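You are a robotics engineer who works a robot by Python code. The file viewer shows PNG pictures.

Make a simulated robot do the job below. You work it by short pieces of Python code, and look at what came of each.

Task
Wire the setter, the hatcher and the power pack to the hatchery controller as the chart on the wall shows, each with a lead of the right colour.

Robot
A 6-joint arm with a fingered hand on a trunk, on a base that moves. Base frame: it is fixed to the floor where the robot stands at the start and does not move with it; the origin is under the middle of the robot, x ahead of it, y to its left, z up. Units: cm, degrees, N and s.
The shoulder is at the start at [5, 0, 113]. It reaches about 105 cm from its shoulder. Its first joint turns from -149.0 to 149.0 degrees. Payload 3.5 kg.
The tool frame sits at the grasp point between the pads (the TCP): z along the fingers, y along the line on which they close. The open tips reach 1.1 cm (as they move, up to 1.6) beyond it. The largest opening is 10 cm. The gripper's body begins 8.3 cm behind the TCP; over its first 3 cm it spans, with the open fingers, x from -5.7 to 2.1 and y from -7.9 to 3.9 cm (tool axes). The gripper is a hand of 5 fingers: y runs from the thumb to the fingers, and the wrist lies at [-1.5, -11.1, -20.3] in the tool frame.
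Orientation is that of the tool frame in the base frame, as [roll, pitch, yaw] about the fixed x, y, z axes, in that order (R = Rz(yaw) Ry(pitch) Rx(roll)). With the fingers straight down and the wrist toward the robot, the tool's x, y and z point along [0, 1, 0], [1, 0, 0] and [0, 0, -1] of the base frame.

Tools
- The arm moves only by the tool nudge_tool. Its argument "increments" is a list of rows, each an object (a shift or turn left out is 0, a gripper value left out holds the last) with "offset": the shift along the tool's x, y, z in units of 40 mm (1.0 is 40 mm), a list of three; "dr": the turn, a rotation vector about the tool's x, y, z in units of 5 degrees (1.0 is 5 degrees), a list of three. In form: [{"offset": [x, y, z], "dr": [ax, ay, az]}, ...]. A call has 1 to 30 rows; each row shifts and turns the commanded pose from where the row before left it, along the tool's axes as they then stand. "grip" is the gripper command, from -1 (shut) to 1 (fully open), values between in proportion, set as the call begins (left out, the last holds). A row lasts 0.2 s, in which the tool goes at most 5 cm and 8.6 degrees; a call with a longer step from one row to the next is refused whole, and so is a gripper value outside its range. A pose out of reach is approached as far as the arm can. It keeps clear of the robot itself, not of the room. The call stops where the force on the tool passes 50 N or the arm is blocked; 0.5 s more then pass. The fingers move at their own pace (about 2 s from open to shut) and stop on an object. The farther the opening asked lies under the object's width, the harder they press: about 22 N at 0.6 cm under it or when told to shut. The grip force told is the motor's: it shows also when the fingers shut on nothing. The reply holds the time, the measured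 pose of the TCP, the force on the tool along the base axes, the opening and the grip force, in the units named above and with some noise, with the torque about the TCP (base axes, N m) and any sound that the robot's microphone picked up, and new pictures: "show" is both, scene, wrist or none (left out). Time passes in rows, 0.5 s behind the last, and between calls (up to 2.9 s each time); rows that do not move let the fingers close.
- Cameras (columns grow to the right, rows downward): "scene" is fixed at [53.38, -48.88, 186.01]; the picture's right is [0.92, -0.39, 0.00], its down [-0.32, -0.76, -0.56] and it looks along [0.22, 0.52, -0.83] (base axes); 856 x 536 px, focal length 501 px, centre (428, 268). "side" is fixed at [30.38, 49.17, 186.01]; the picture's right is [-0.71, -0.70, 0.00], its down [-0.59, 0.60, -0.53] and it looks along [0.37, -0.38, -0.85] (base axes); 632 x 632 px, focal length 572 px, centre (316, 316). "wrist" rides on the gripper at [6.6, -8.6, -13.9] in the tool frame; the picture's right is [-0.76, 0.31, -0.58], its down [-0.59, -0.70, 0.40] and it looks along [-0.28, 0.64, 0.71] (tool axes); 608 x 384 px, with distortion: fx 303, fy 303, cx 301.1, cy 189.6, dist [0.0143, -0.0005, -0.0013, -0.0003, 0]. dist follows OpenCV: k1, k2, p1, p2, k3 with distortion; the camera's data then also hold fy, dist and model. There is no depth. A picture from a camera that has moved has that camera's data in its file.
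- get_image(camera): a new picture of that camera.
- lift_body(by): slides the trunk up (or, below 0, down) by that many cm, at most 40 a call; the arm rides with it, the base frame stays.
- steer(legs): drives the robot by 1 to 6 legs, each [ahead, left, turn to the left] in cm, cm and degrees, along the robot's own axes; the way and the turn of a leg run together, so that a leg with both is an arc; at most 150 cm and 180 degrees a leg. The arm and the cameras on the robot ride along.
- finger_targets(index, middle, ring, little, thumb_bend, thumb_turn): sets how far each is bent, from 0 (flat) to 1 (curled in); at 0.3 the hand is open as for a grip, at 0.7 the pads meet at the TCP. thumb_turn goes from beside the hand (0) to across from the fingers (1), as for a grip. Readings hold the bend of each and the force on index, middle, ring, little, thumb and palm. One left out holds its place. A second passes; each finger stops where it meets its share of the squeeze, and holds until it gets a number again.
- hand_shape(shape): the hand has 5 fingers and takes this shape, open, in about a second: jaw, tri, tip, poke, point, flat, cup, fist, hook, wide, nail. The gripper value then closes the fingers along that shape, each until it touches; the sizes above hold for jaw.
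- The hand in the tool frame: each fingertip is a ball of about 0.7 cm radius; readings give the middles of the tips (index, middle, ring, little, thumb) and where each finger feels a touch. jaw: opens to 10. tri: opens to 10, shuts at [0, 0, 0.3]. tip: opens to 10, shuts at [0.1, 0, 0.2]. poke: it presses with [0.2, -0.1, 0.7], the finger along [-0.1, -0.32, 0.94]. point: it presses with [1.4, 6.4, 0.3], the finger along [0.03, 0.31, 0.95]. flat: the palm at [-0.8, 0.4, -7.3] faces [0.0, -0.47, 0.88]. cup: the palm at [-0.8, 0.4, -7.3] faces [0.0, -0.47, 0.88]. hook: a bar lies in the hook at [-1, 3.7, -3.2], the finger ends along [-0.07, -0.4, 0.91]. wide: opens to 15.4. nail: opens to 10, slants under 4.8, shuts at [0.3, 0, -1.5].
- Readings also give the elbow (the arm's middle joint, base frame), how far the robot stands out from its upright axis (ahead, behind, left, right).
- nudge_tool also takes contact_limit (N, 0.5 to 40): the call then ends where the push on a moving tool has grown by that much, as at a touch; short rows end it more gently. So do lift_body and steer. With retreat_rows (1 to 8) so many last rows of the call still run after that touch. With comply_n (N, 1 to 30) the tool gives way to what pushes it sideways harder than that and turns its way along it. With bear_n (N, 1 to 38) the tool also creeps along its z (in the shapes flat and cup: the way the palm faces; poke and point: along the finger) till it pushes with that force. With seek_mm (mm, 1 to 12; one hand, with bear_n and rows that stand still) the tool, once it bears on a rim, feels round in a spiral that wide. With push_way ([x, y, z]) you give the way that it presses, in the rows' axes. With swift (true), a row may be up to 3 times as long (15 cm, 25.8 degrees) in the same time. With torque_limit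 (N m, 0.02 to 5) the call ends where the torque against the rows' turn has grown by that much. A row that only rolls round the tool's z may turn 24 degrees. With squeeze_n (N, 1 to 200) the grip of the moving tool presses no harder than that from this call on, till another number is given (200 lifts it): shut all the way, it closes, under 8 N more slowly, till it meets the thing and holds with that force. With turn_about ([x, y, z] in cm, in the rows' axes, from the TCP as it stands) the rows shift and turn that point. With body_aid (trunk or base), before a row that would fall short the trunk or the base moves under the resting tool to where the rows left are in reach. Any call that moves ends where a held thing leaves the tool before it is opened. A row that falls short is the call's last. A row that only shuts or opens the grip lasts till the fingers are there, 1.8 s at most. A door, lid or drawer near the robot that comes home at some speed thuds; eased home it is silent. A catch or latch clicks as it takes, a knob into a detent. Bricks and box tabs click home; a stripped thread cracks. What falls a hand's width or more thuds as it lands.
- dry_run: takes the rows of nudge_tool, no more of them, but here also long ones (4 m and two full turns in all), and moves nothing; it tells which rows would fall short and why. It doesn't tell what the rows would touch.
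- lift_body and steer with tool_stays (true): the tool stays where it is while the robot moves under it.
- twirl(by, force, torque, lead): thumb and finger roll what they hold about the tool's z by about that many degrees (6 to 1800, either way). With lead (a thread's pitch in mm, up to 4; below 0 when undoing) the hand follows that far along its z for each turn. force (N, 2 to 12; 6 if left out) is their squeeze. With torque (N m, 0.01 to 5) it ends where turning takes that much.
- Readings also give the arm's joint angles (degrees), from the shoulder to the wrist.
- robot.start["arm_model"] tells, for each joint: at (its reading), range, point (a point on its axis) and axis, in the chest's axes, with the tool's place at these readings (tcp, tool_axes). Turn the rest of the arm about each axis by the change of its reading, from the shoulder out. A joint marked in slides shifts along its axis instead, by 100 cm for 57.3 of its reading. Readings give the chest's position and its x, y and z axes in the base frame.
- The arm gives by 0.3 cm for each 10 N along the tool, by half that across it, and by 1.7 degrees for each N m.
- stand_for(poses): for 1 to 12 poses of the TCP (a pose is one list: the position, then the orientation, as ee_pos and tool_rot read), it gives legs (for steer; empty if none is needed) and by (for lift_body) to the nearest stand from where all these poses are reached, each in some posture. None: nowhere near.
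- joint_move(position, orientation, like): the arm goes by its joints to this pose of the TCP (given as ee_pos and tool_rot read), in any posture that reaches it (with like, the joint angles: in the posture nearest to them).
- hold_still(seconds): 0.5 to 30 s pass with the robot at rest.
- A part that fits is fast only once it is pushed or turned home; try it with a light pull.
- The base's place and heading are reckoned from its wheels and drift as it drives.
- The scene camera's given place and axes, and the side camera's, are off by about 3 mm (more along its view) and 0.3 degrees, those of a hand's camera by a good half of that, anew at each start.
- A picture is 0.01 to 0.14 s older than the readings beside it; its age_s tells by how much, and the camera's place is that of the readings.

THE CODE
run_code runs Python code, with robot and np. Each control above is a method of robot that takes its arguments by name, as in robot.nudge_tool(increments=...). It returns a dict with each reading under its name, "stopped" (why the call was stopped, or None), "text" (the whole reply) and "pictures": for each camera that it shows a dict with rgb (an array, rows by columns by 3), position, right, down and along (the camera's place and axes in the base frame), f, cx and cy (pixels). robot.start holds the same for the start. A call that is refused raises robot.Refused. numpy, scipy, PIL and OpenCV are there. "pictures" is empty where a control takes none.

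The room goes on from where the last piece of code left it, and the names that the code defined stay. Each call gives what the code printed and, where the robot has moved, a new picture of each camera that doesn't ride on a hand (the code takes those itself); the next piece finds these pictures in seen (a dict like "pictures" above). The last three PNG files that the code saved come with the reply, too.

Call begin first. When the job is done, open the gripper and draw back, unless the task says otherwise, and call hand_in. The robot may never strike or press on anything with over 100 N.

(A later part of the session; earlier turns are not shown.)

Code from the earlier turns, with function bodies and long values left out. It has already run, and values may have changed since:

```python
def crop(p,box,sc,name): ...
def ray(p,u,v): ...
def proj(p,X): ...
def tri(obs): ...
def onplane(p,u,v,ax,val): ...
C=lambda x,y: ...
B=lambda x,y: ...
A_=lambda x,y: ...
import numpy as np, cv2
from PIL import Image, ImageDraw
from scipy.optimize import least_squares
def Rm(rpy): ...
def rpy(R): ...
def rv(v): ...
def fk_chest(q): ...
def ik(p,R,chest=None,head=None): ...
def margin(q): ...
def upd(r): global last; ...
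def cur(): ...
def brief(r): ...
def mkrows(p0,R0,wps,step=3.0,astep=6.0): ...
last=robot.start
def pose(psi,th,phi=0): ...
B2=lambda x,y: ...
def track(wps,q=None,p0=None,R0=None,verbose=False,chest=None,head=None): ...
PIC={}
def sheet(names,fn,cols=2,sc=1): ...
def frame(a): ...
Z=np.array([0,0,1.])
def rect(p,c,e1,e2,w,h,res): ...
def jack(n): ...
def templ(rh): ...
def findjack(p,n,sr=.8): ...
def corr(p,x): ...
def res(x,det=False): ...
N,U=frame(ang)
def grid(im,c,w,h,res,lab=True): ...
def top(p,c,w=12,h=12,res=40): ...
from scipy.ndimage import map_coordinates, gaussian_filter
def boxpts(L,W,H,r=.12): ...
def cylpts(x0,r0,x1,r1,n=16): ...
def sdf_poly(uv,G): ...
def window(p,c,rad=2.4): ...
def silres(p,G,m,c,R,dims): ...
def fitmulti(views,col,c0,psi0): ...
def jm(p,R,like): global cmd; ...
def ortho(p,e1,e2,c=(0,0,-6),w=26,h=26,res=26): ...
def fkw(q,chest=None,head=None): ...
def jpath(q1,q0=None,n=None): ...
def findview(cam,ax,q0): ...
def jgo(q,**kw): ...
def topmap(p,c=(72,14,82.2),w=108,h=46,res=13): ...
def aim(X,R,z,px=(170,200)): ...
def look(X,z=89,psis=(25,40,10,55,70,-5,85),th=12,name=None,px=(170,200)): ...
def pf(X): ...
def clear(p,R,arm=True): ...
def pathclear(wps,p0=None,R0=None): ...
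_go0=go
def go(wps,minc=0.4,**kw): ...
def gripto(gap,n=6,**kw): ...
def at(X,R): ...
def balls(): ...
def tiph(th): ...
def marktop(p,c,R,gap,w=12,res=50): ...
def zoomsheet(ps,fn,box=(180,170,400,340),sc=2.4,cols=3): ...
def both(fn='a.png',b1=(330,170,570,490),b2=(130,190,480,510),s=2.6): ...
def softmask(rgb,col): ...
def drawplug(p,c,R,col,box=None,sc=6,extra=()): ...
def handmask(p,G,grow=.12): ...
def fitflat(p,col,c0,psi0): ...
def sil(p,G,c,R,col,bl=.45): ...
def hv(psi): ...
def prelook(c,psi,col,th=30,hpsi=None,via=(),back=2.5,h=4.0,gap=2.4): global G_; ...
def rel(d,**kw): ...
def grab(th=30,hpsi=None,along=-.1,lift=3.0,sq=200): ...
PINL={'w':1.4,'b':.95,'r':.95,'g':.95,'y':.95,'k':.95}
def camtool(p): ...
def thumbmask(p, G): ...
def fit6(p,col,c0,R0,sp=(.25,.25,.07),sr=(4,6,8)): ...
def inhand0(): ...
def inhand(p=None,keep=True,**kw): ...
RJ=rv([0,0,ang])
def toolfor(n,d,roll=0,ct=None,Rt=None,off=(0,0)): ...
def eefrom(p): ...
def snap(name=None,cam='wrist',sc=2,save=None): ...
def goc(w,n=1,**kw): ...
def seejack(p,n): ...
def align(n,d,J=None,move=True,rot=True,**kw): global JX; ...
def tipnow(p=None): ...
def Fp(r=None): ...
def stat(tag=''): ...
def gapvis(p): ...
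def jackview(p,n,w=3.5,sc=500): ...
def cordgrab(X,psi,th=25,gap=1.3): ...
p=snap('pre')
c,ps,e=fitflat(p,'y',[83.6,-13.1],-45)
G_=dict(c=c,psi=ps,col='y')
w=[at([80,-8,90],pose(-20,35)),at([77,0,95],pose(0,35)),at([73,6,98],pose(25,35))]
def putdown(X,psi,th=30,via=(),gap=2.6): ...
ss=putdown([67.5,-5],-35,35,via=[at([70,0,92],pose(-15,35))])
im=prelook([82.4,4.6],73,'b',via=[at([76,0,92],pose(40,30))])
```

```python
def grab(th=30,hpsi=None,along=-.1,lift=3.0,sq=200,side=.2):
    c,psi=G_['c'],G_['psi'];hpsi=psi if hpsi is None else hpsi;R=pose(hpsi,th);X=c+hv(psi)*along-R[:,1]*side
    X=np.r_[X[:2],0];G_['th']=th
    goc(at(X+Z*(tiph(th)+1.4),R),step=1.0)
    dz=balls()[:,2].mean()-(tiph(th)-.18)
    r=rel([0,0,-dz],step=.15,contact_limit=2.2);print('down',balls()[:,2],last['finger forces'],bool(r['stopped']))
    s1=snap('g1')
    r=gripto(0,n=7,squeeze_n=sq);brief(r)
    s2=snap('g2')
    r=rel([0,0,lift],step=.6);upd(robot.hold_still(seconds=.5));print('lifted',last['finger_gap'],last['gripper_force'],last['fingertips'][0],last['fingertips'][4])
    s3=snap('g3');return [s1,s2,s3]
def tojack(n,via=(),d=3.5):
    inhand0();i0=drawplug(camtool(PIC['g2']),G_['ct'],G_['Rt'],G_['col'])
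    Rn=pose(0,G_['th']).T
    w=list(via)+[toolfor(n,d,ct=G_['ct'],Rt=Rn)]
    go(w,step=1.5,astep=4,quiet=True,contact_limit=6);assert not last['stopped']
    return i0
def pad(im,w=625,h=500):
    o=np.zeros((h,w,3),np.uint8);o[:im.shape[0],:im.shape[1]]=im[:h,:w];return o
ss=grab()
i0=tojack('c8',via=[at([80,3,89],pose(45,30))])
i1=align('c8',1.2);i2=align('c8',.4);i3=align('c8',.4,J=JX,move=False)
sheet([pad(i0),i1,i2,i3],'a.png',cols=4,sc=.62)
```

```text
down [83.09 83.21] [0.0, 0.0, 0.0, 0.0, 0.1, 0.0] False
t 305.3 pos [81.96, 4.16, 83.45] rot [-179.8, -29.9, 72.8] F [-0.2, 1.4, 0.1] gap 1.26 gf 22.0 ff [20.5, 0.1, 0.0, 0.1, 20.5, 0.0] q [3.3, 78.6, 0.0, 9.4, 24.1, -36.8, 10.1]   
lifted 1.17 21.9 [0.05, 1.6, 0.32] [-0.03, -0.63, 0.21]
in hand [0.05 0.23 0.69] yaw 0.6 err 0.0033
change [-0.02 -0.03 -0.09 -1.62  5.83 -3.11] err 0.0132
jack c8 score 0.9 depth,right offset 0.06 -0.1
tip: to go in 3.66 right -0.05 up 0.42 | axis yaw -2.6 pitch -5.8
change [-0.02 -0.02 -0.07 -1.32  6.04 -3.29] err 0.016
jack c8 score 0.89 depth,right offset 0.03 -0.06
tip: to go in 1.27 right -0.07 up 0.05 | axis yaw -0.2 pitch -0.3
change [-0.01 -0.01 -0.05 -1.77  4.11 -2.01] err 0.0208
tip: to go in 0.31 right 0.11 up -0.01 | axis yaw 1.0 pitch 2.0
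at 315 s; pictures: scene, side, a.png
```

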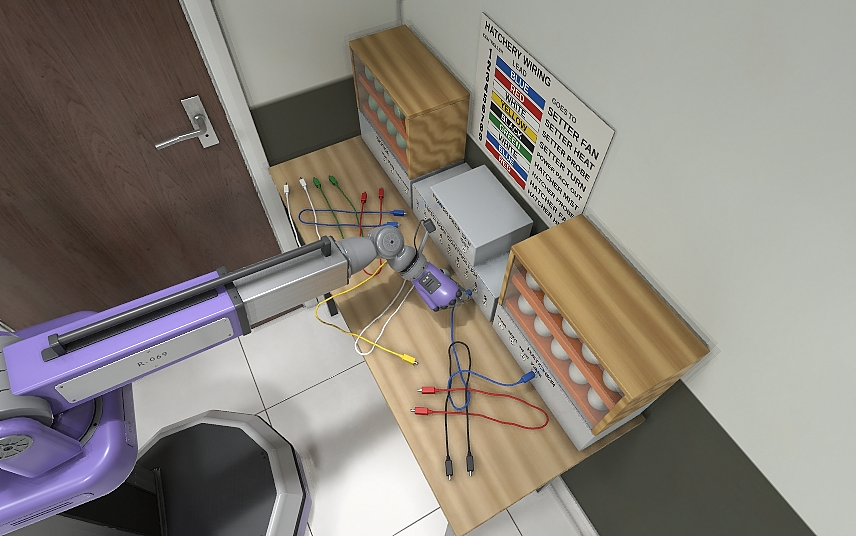

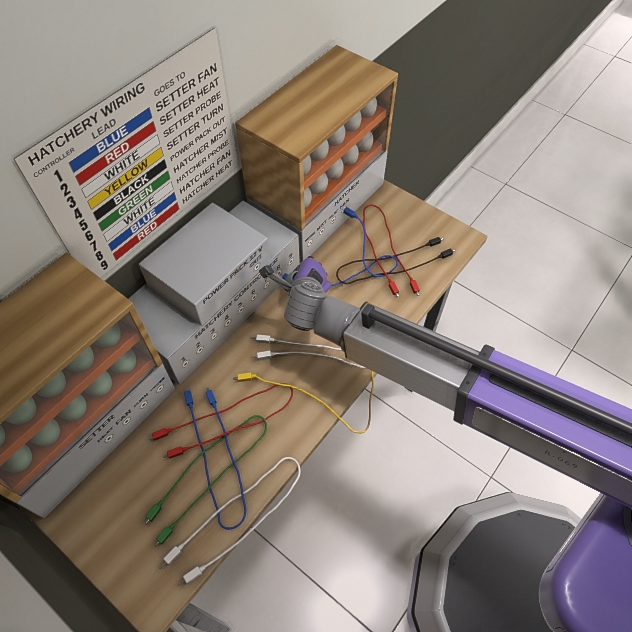

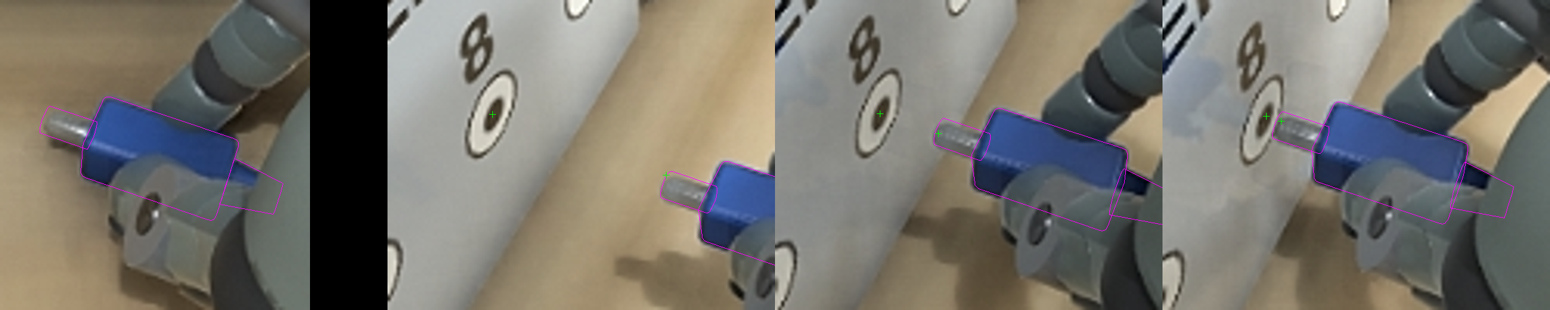

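```python
def enter():
    t=tipnow();rel(U*t[1]*.6-Z*t[2]*.6,step=.1)
    r=rel(N*(-t[0]+.75),step=.1,contact_limit=5);p=stat('enter');return p
p=enter();zoomsheet([p],'a.png',box=(220,180,360,300),sc=4,cols=1)
```

```text
t 321.0 pos [84.81, 2.72, 87.26] rot [179.5, -35.9, 8.8] F [-2.5, -1.3, 0.3] gap 1.15 gf 22.0 ff [20.1, 0.0, 0.0, 0.0, 19.6, 0.1] q [-10.3, 81.3, 0.0, 10.8, -47.5, -57.0, 122.1] STOP: stopped in row 11: the force on the tool changed by as much as was asked; the commanded pose now lies on the row's line, as far along as the tool got 
enter tip in,right,up [ 0.31 -0.07  0.16] F [-2.63  0.79 -0.66] ff 20.2 19.5 gap 1.15
at 322 s; pictures: scene, side, a.png
```

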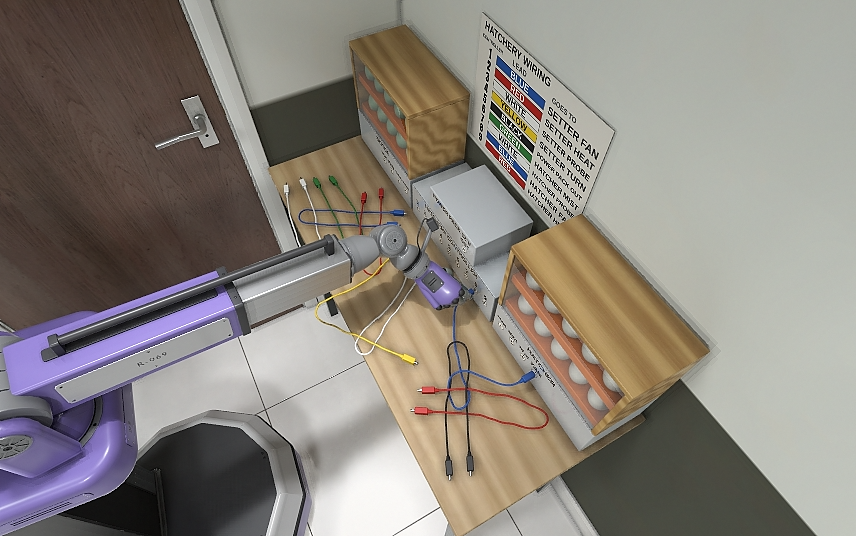

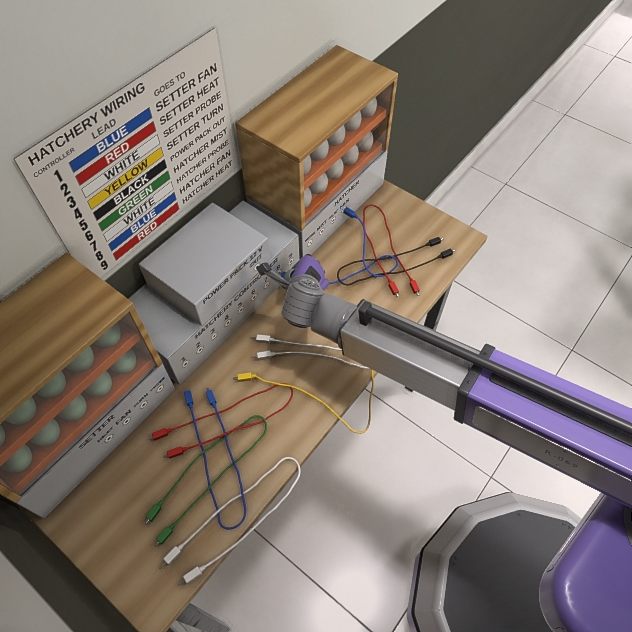

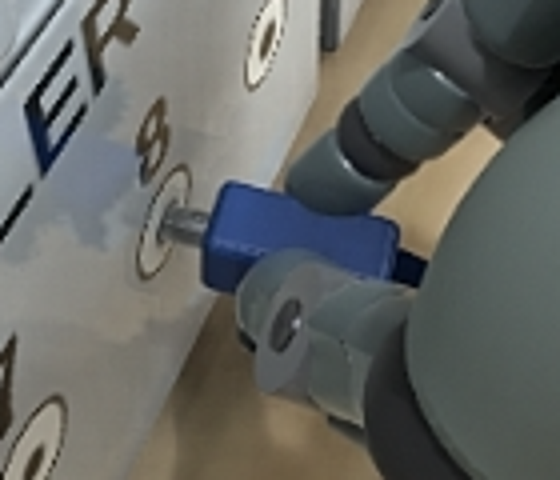

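```python
def home(fmax=17,extra=.42,nmax=10):
    ps=[];L=PINL[G_['col']]
    for i in range(nmax):
        f=Fp();lat=np.clip(f[1:]*.025,-.1,.1)*(np.abs(f[1:])>1)
        r=rel(N*.26-U*lat[0]+Z*lat[1],step=.09,contact_limit=14)
        p=stat();ps.append(p);t=tipnow(p);f=Fp()
        if last['finger_gap']<.7: print('GRIP LOST?');break
        if -f[0]>fmax+5 or (-f[0]>fmax and t[0]>L+.1) or t[0]>L+extra: break
    return ps
_g=_go0
def _go0(wps,**kw):
    import io,contextlib
    if kw.get('quiet'):
        b=io.StringIO()
        with contextlib.redirect_stdout(b): r=_g(wps,**kw)
        if r['stopped']: print('  [stop]',r['stopped'][:70],r['contact_force'])
        return r
    return _g(wps,**kw)
ps=home();zoomsheet(ps[-4:],'a.png',box=(240,190,340,290),sc=3.8,cols=4)
```

```text
tip in,right,up [0.46 0.15 0.19] F [-7.2   1.54  0.57] ff 20.4 20.1 gap 1.15
 tip in,right,up [0.51 0.14 0.06] F [-8.96  0.23  0.73] ff 21.0 22.5 gap 1.15
 tip in,right,up [0.74 0.08 0.27] F [-9.75  0.35  1.53] ff 20.8 22.7 gap 1.16
 tip in,right,up [ 0.87 -0.02  0.3 ] F [-13.34  -1.49   1.25] ff 20.2 23.6 gap 1.17
 tip in,right,up [ 1.09 -0.08  0.38] F [-16.4   -0.43   1.78] ff 20.1 23.5 gap 1.17
 tip in,right,up [1.3  0.1  0.44] F [-17.31  -2.01   2.04] ff 18.5 23.5 gap 1.2
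at 330 s; pictures: scene, side, a.png
```

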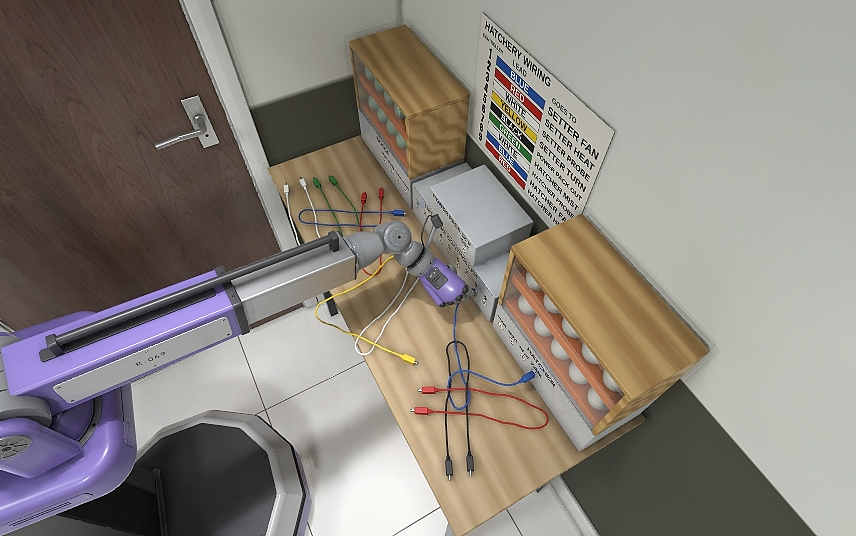

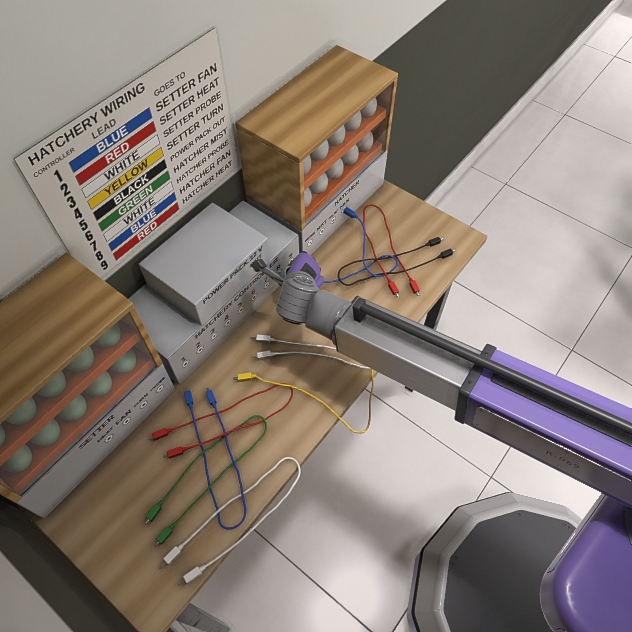

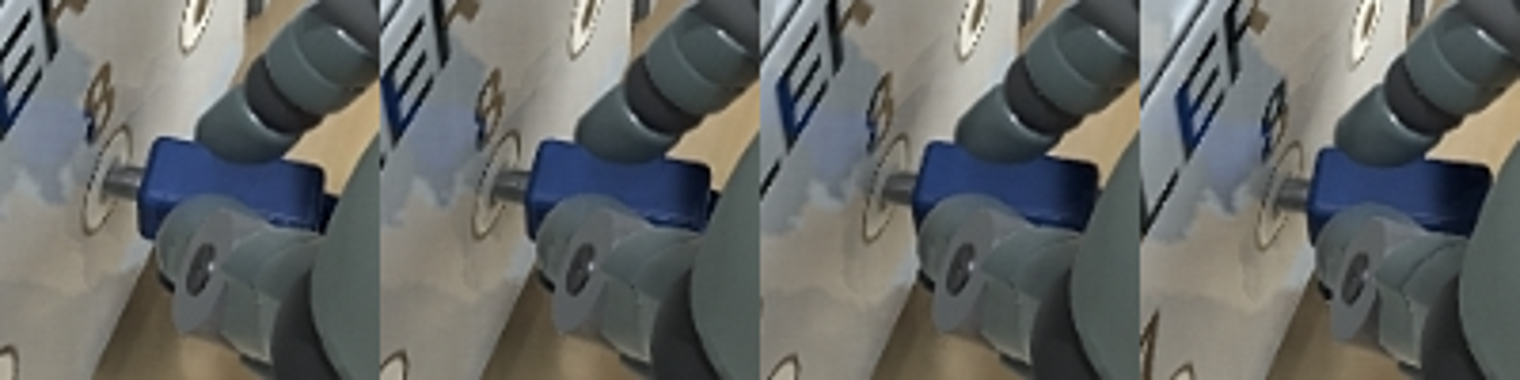

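```python
def relax(tol=2.0):
    for i in range(8):
        f=Fp()
        if f[0]>-tol: break
        rel(-N*float(np.clip(-f[0]*.035,.08,.4)),step=.1);upd(robot.hold_still(seconds=.5))
    print('relaxed',Fp())
relax();p=stat();print(last['fingertips'],last.get('touch'))
uv=proj(p,JX)[0];box=(int(uv[0]-20),int(uv[1]-35),int(uv[0]+80),int(uv[1]+45))
e,R=p['ee']
a=drawplug(p,JX-N*(1.36+.62),RJ,'b',box,7);b=drawplug(p,e+R@G_['c1'],R@G_['R1'],'b',box,7)
sheet([a,b],'a.png');PIC['j']=p
```

```text
relaxed [-0.71 -2.49  0.69]
 tip in,right,up [ 0.89 -0.04  0.19] F [-0.52 -2.78  0.54] ff 19.0 21.3 gap 1.2
[[0.11, 1.49, 0.25], [-0.82, -1.45, -4.86], [-2.3, -2.02, -5.52], [-3.16, -1.7, -6.35], [-0.26, -0.5, 0.08]] [[-0.02, 1.31, 0.29], None, None, None, [-0.18, 0.0, 0.13]]
at 335 s; pictures: scene, side, a.png
```

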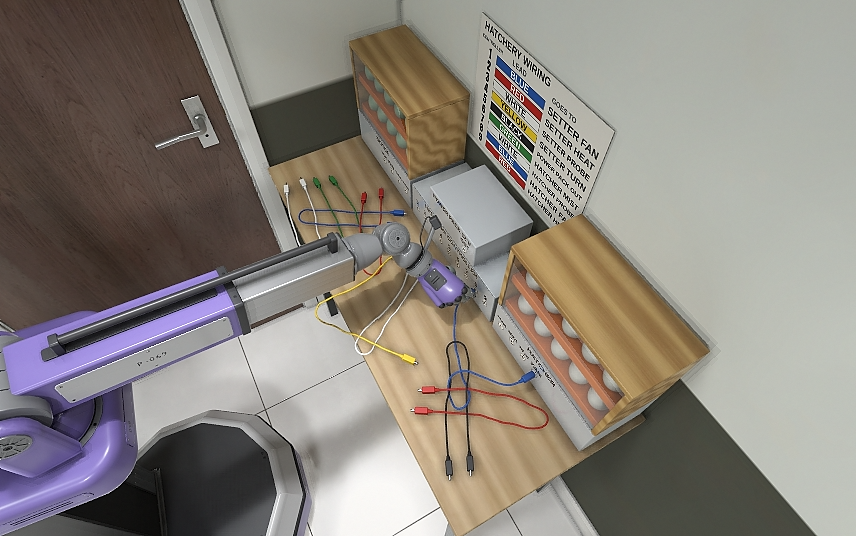

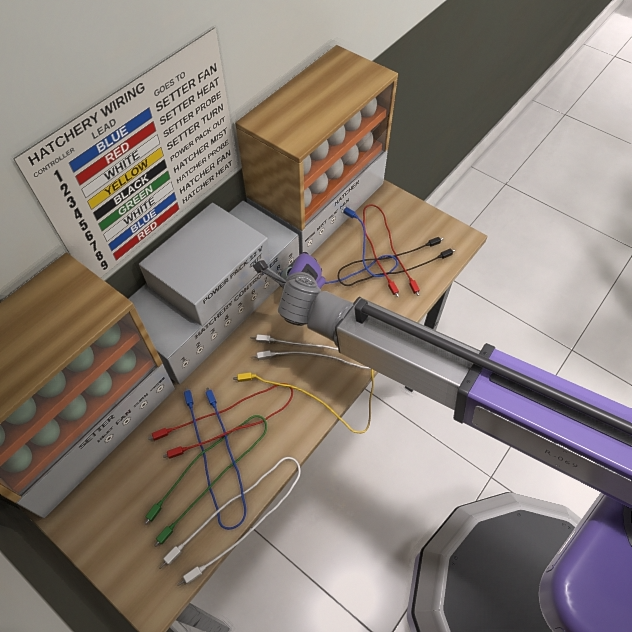

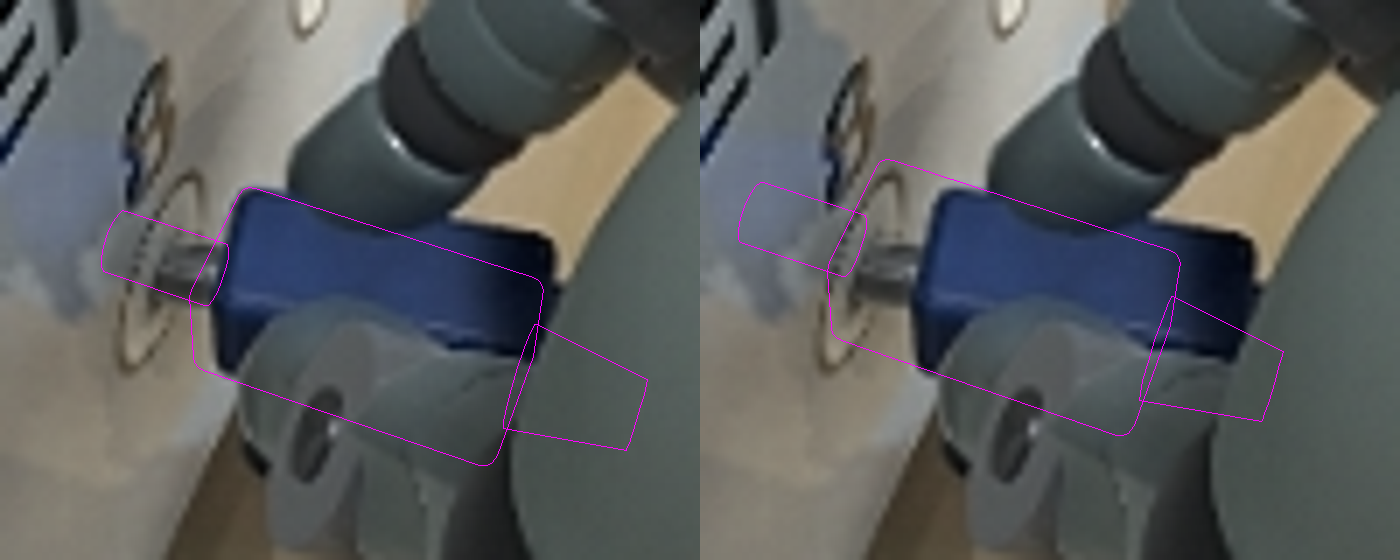

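```python
rel(U*.1,step=.1)
r=rel(-N*1.0,step=.15,contact_limit=10);stat()
r=rel(-N*3.0,step=.5,contact_limit=5);p=stat()
ss=putdown([79.5,3.0],25,33);zoomsheet([p]+ss,'b.png',cols=4,sc=1.8)
p=snap();c,ps,e=fitflat(p,'b',[79,2.5],35);print(c,ps,e)
im=prelook(c,ps,'b');sheet([im],'a.png',cols=1)
```

```text
tip in,right,up [ 0.17 -0.14  0.21] F [ 0.11 -0.05 -0.21] ff 20.7 20.7 gap 1.25
 tip in,right,up [-2.9  -0.11  0.22] F [ 0.14 -0.15 -0.49] ff 20.4 20.4 gap 1.26
  [stop] stopped in row 9: the force on the tool changed by as much as was aske [0.8, 0.0, 0.2]
down [83.14 82.97] True
[94.33 22.93 82.68] 51.67859768401 0.0003465694800893955
Traceback (most recent call last):
  File "code45", line 7, in <module>
    im=prelook(c,ps,'b');sheet([im],'a.png',cols=1)
  File "code26", line 51, in prelook
    go(list(via)+[at(c-hv(hpsi)*back+Z*h,R)],quiet=True,grip=gap/5-1)
    ~~^^^^^^^^^^^^^^^^^^^^^^^^^^^^^^^^^^^^^^^^^^^^^^^^^^^^^^^^^^^^^^^
  File "code19", line 33, in go
    if c[0]<minc: raise RuntimeError(f'clearance {c}')
                  ^^^^^^^^^^^^^^^^^^^^^^^^^^^^^^^^^^^^
RuntimeError: clearance (-3.5, 'pp', 13)
at 349 s; pictures: scene, side, b.png
```

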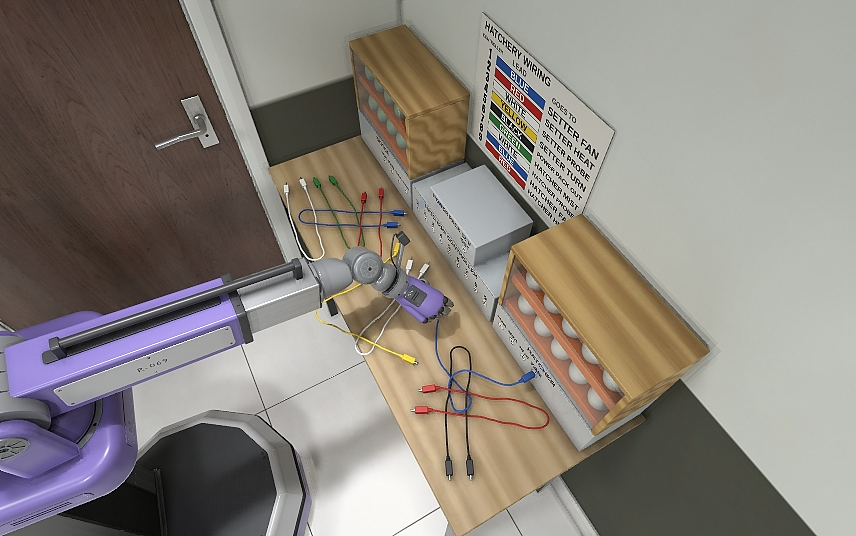

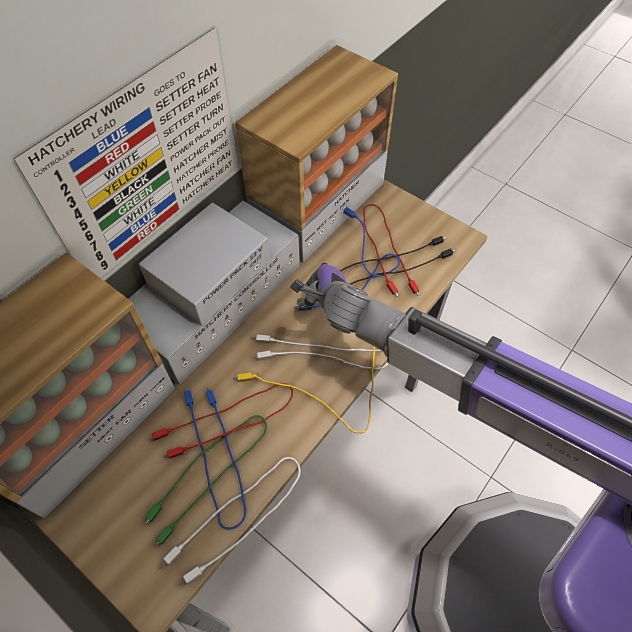

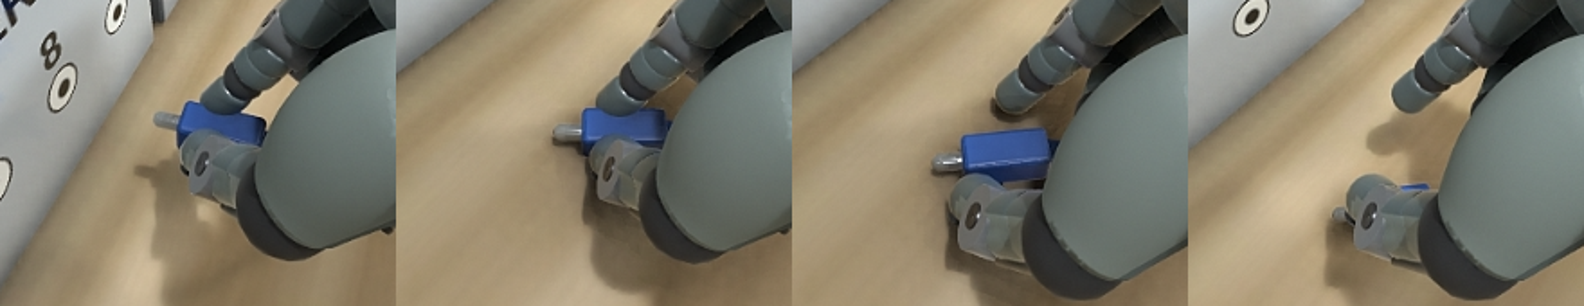

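```python
_ff=fitflat
def fitflat(p,col,c0,psi0):
    c,ps,e=_ff(p,col,c0,psi0)
    if np.linalg.norm(c[:2]-np.array(c0[:2]))>2.5 or abs(ps-psi0)>40: raise RuntimeError(f'fit ran off {c} {ps}')
    return c,ps,e
def grab(th=28,hpsi=None,along=-.2,lift=3.0,sq=200,side=.2):
    c,psi=G_['c'],G_['psi'];hpsi=psi if hpsi is None else hpsi;R=pose(hpsi,th);X=c+hv(psi)*along-R[:,1]*side
    X=np.r_[X[:2],0];G_['th']=th
    goc(at(X+Z*(tiph(th)+1.4),R),step=1.0)
    r=rel([0,0,-1.1],step=.3,contact_limit=3)
    for i in range(8):
        if not r['stopped'] or i: r=rel([0,0,-.1],step=.1)
        upd(robot.hold_still(seconds=.5));ff=last['finger forces']
        if ff[0]+ff[4]>1.8 or last['mean force'][2]>2.0: break
    print('down',balls()[:,2],last['finger forces'],last['mean force'],last.get('touch'))
    s1=snap('g1')
    r=gripto(0,n=7,squeeze_n=sq);brief(r)
    s2=snap('g2')
    r=rel([0,0,lift],step=.6);upd(robot.hold_still(seconds=.5));print('lifted',last['finger_gap'],last['gripper_force'],last['fingertips'][0],last['fingertips'][4])
    s3=snap('g3');return [s1,s2,s3]
def fit6(p,col,c0,R0,sp=(.25,.25,.006),sr=(1.0,.25,8)):
    q=camtool(p);M=softmask(p['rgb'],col);x=np.zeros(6)
    for rad,bl in((2.3,1.2),(2.0,.45)):
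        G=window(q,c0+R0@x[:3],rad);hm=handmask(q,G,.1)
        m=(gaussian_filter(M,bl*1.5) if bl>1 else M)[G[:,1],G[:,0]]
        keep=~hm if col in'wk' else (~hm)|(M[G[:,1],G[:,0]]>.9)
        G=G[keep].astype(float);m=m[keep]
        f=lambda x:np.r_[(sil(q,G,c0+R0@x[:3],R0@rv(x[3:]),col,bl)-m)/.6,x[:3]/sp,x[3:]/sr]
        s=least_squares(f,x,x_scale=[1,1,1,20,20,20],jac='3-point');x=s.x
    return c0+R0@x[:3],R0@rv(x[3:]),x,2*s.cost/len(G)
im=prelook([78.8,2.8],55,'b',th=28,back=3);
ss=grab();inhand0();i0=drawplug(camtool(PIC['g2']),G_['ct'],G_['Rt'],'b');i1=inhand(PIC['g3'])
sheet([im,i0,i1],'a.png',cols=3)
```

```text
plug [78.89  3.06 82.68] 50.1 err 0.0037 gap 2.32 [0.04, 1.9, 0.42] [0.0, -2.04, 0.32]
down [82.95 83.01] [0.1, 0.0, 0.0, 0.0, 1.8, 0.0] [-0.06, -0.01, 1.55] [None, None, None, None, [-0.54, -2.06, 1.22]]
t 360.6 pos [78.46, 2.66, 83.18] rot [179.7, -27.8, 50.6] F [-0.3, -0.6, 0.9] gap 0.72 gf 9.5 ff [10.1, 0.0, 0.1, 0.0, 10.5, 0.1] q [-1.4, 77.9, 0.0, 6.4, -12.0, -33.5, 57.8]   
lifted 0.71 9.4 [0.13, 1.4, 0.28] [0.22, -0.76, 0.28]
in hand [0.44 0.09 0.84] yaw -2.4 err 0.0026
change [-0.    0.   -0.   -0.31  0.09 -0.13] err 0.0102
at 363 s; pictures: scene, side, a.png
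```

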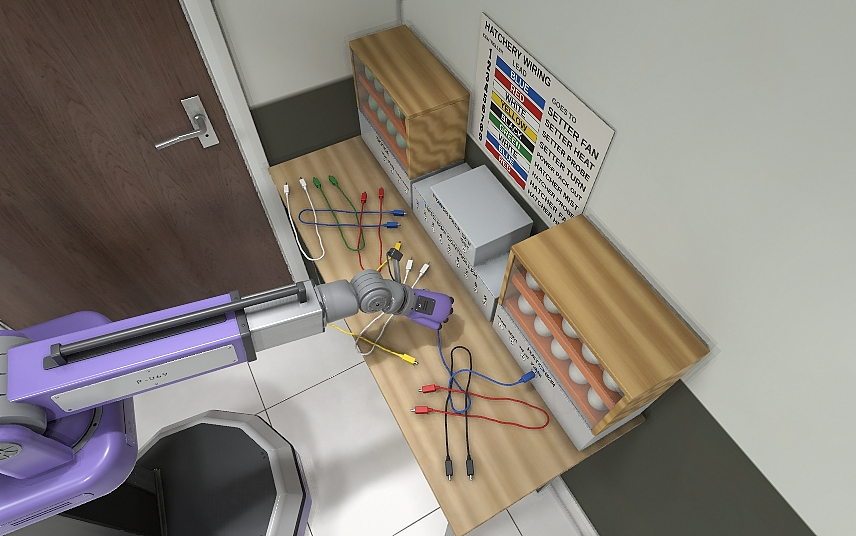

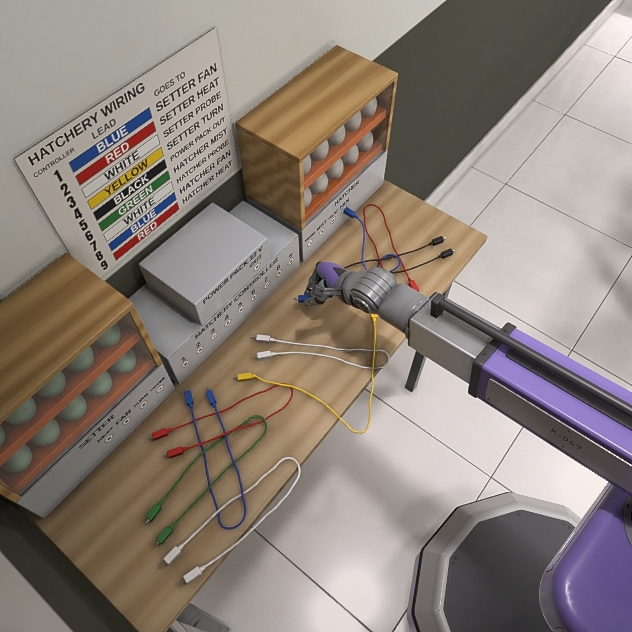

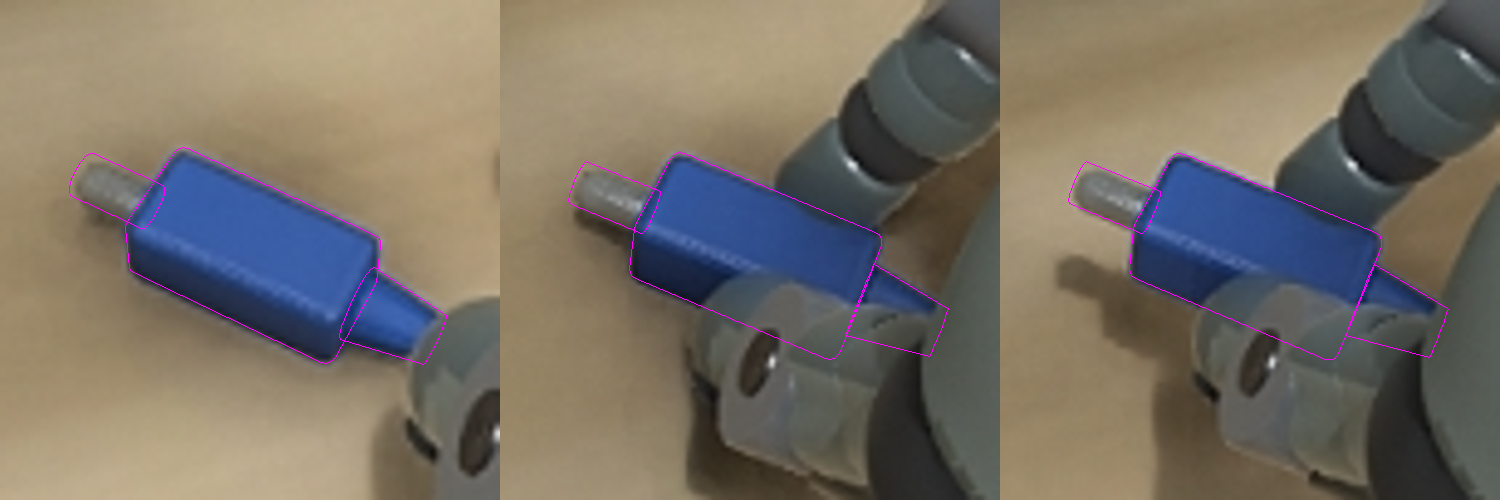

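```python
def approach(n,via=()):
    i0=tojack(n,via=via)
    i1=align(n,1.3);i2=align(n,.45);i3=align(n,.45,J=JX,move=False)
    return [pad(i0),i1,i2,i3]
ims=approach('c8')
p=enter()
def jz(p,sc=5):
    uv=proj(p,JX)[0];box=(int(uv[0]-35),int(uv[1]-40),int(uv[0]+90),int(uv[1]+60))
    return np.array(Image.fromarray(p['rgb']).crop(box).resize((625,500),Image.BICUBIC))
sheet(ims[1:]+[jz(p)],'a.png',cols=4,sc=.62)
```

```text
in hand [0.44 0.09 0.84] yaw -2.4 err 0.0026
change [-0.04  0.07 -0.   -1.38  0.06  2.38] err 0.0286
jack c8 score 0.89 depth,right offset 0.05 -0.19
tip: to go in 3.66 right 0.12 up -0.15 | axis yaw -0.2 pitch 0.2
change [ 0.01 -0.07 -0.   -0.55  0.04  0.52] err 0.0179
jack c8 score 0.87 depth,right offset 0.08 0.02
tip: to go in 1.27 right -0.16 up -0.01 | axis yaw -1.9 pitch 0.4
change [ 0.   -0.08 -0.   -0.73  0.03  0.3 ] err 0.0244
tip: to go in 0.5 right -0.01 up -0.08 | axis yaw -0.4 pitch -0.2
  [stop] stopped in row 12: the force on the tool changed by as much as was ask [-2.9, -0.7, -0.1]
enter tip in,right,up [ 0.39 -0.08 -0.14] F [-2.51  0.    0.12] ff 20.7 20.8 gap 1.22
at 373 s; pictures: scene, side, a.png
```

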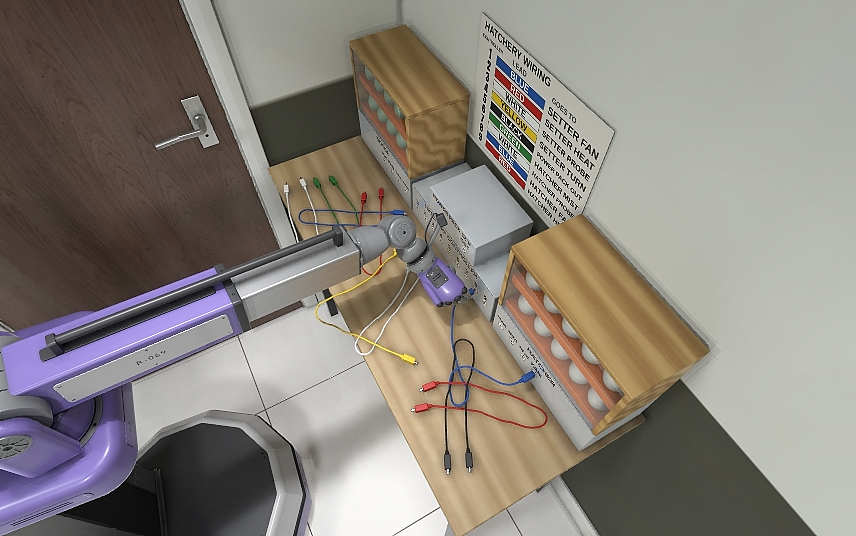

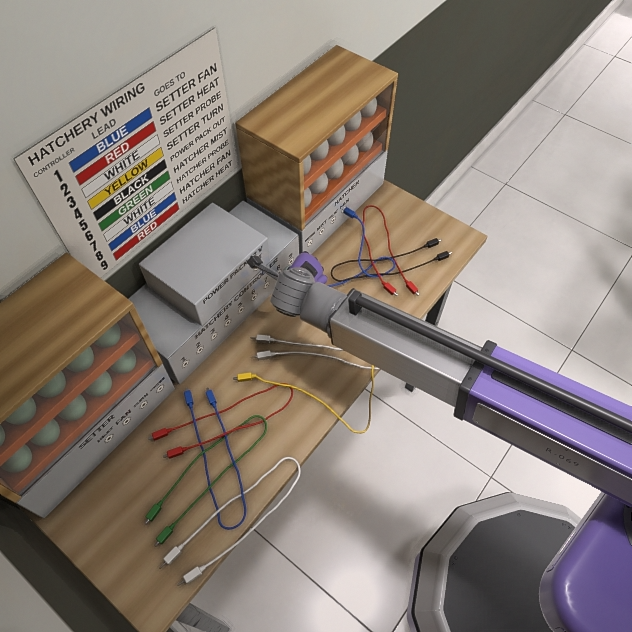

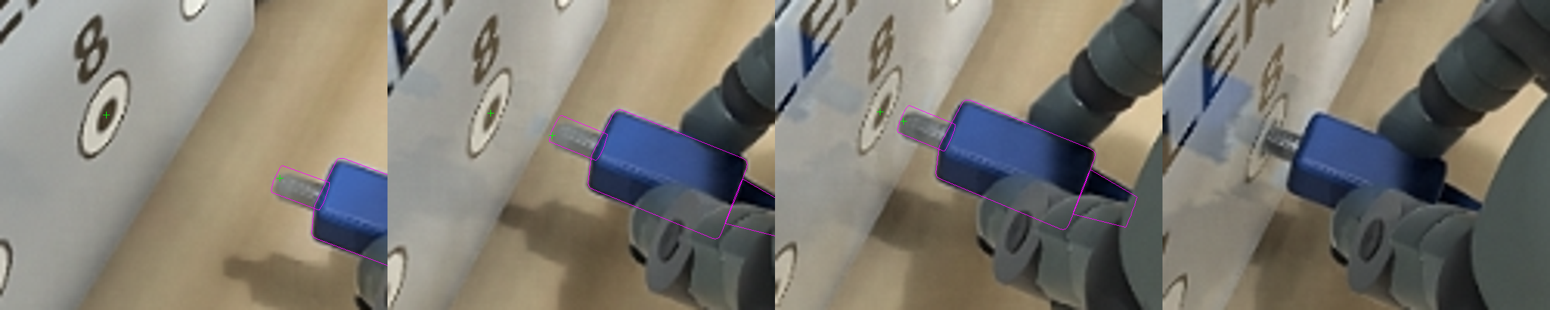

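```python
def home(fmax=17,extra=.45,nmax=10,dz=-.025):
    ps=[];L=PINL[G_['col']]
    for i in range(nmax):
        f=Fp();lat=np.clip(f[1]*.02,-.06,.06)*(abs(f[1])>1.2)
        r=rel(N*.26-U*lat+Z*(dz if i<5 else 0),step=.09,contact_limit=14)
        p=stat();ps.append(p);t=tipnow(p);f=Fp()
        if last['finger_gap']<.6: print('GRIP LOST?');break
        if -f[0]>fmax+5 or (-f[0]>fmax and t[0]>L+.15) or t[0]>L+extra: break
    return ps
ps=home();sheet([jz(p) for p in ps[-4:]],'a.png',cols=4,sc=.62)
```

```text
tip in,right,up [ 0.52  0.04 -0.06] F [-6.55  0.92  0.47] ff 20.9 20.4 gap 1.23
 tip in,right,up [0.55 0.08 0.01] F [-9.96  0.43  0.9 ] ff 21.1 21.4 gap 1.23
 tip in,right,up [ 0.57 -0.01  0.04] F [-13.93   0.44   1.71] ff 20.3 21.2 gap 1.24
 tip in,right,up [0.86 0.03 0.13] F [-15.98   0.48   2.29] ff 20.6 21.5 gap 1.14
 tip in,right,up [ 0.88 -0.02 -0.03] F [-16.94   0.21   4.04] ff 21.1 22.7 gap 1.14
 tip in,right,up [ 1.13 -0.03  0.09] F [-16.77   0.01   3.49] ff 20.9 23.2 gap 1.13
 tip in,right,up [ 1.41 -0.05  0.09] F [-19.47   0.25   3.57] ff 20.6 23.7 gap 1.08
at 383 s; pictures: scene, side, a.png
```

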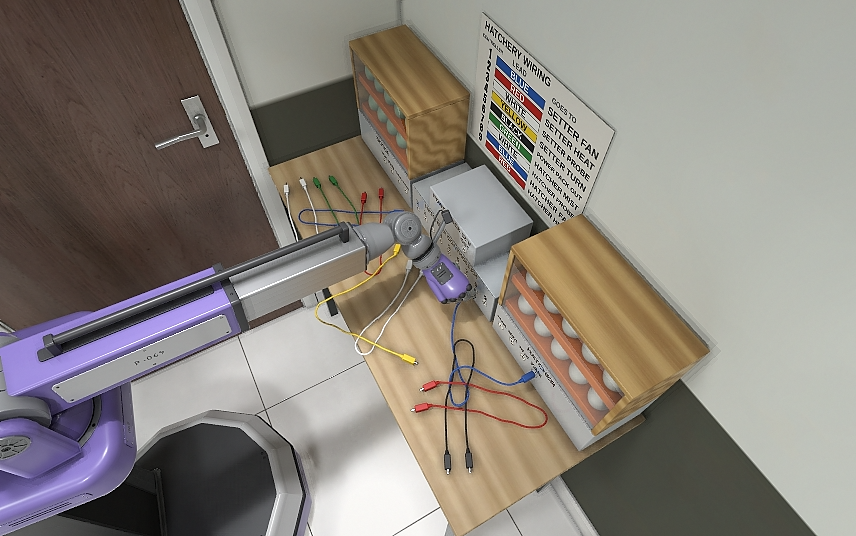

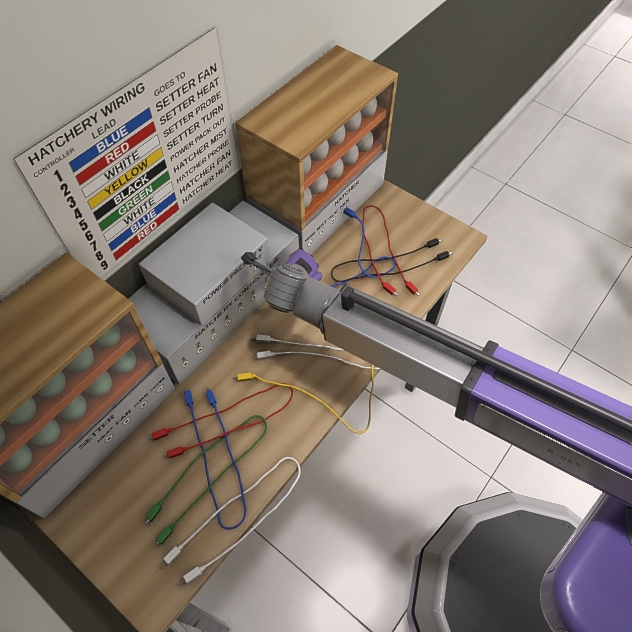

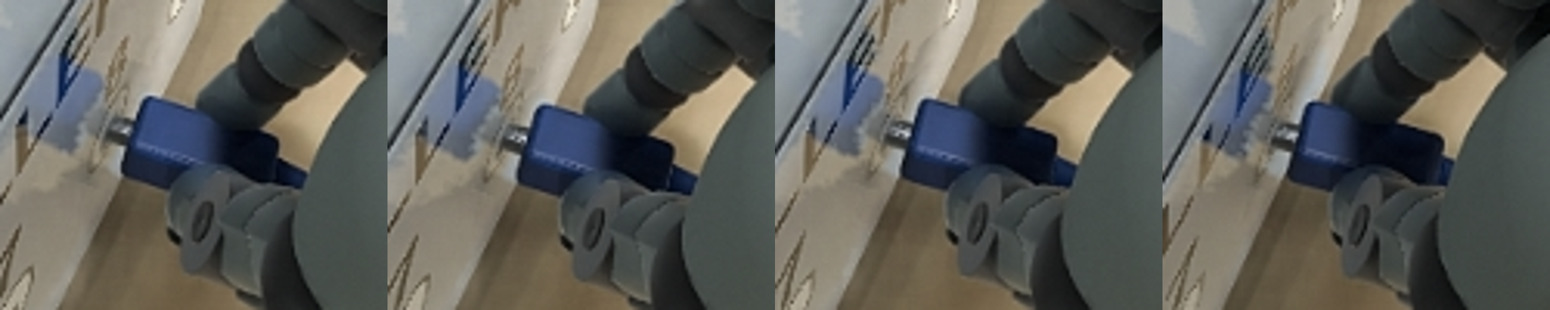

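```python
print(last['fingertips'][0],last['fingertips'][4],last.get('touch'),last['moment'])
p1=ps[-1]
relax(4);p=stat();print(last['fingertips'][0],last['fingertips'][4],last.get('touch'),last['moment'])
def ideal(p,out):
    uv=proj(p,JX)[0];box=(int(uv[0]-20),int(uv[1]-35),int(uv[0]+80),int(uv[1]+45))
    return drawplug(p,JX-N*(1.36+out),RJ,G_['col'],box,7)
sheet([ideal(p1,.5),ideal(p,.5)],'a.png');PIC['j']=p
a=snap(None,'scene');crop(a,(450,275,490,305),20,'b.png')
```

```text
[-0.02, 1.56, 0.3] [-0.83, -0.5, 0.18] [[0.04, 1.19, 0.26], None, None, None, [-0.65, 0.02, 0.03]] [0.02, 0.06, -0.23]
relaxed [-3.05  0.86  4.05]
 tip in,right,up [ 1.26 -0.11  0.12] F [-3.27  0.99  3.72] ff 22.7 22.0 gap 1.08
[0.2, 1.54, 0.29] [-0.6, -0.5, 0.12] [[-0.01, 1.15, 0.25], None, None, None, [-0.55, -0.02, 0.03]] [-0.02, 0.01, -0.08]
at 387 s; pictures: scene, side, a.png, b.png
```

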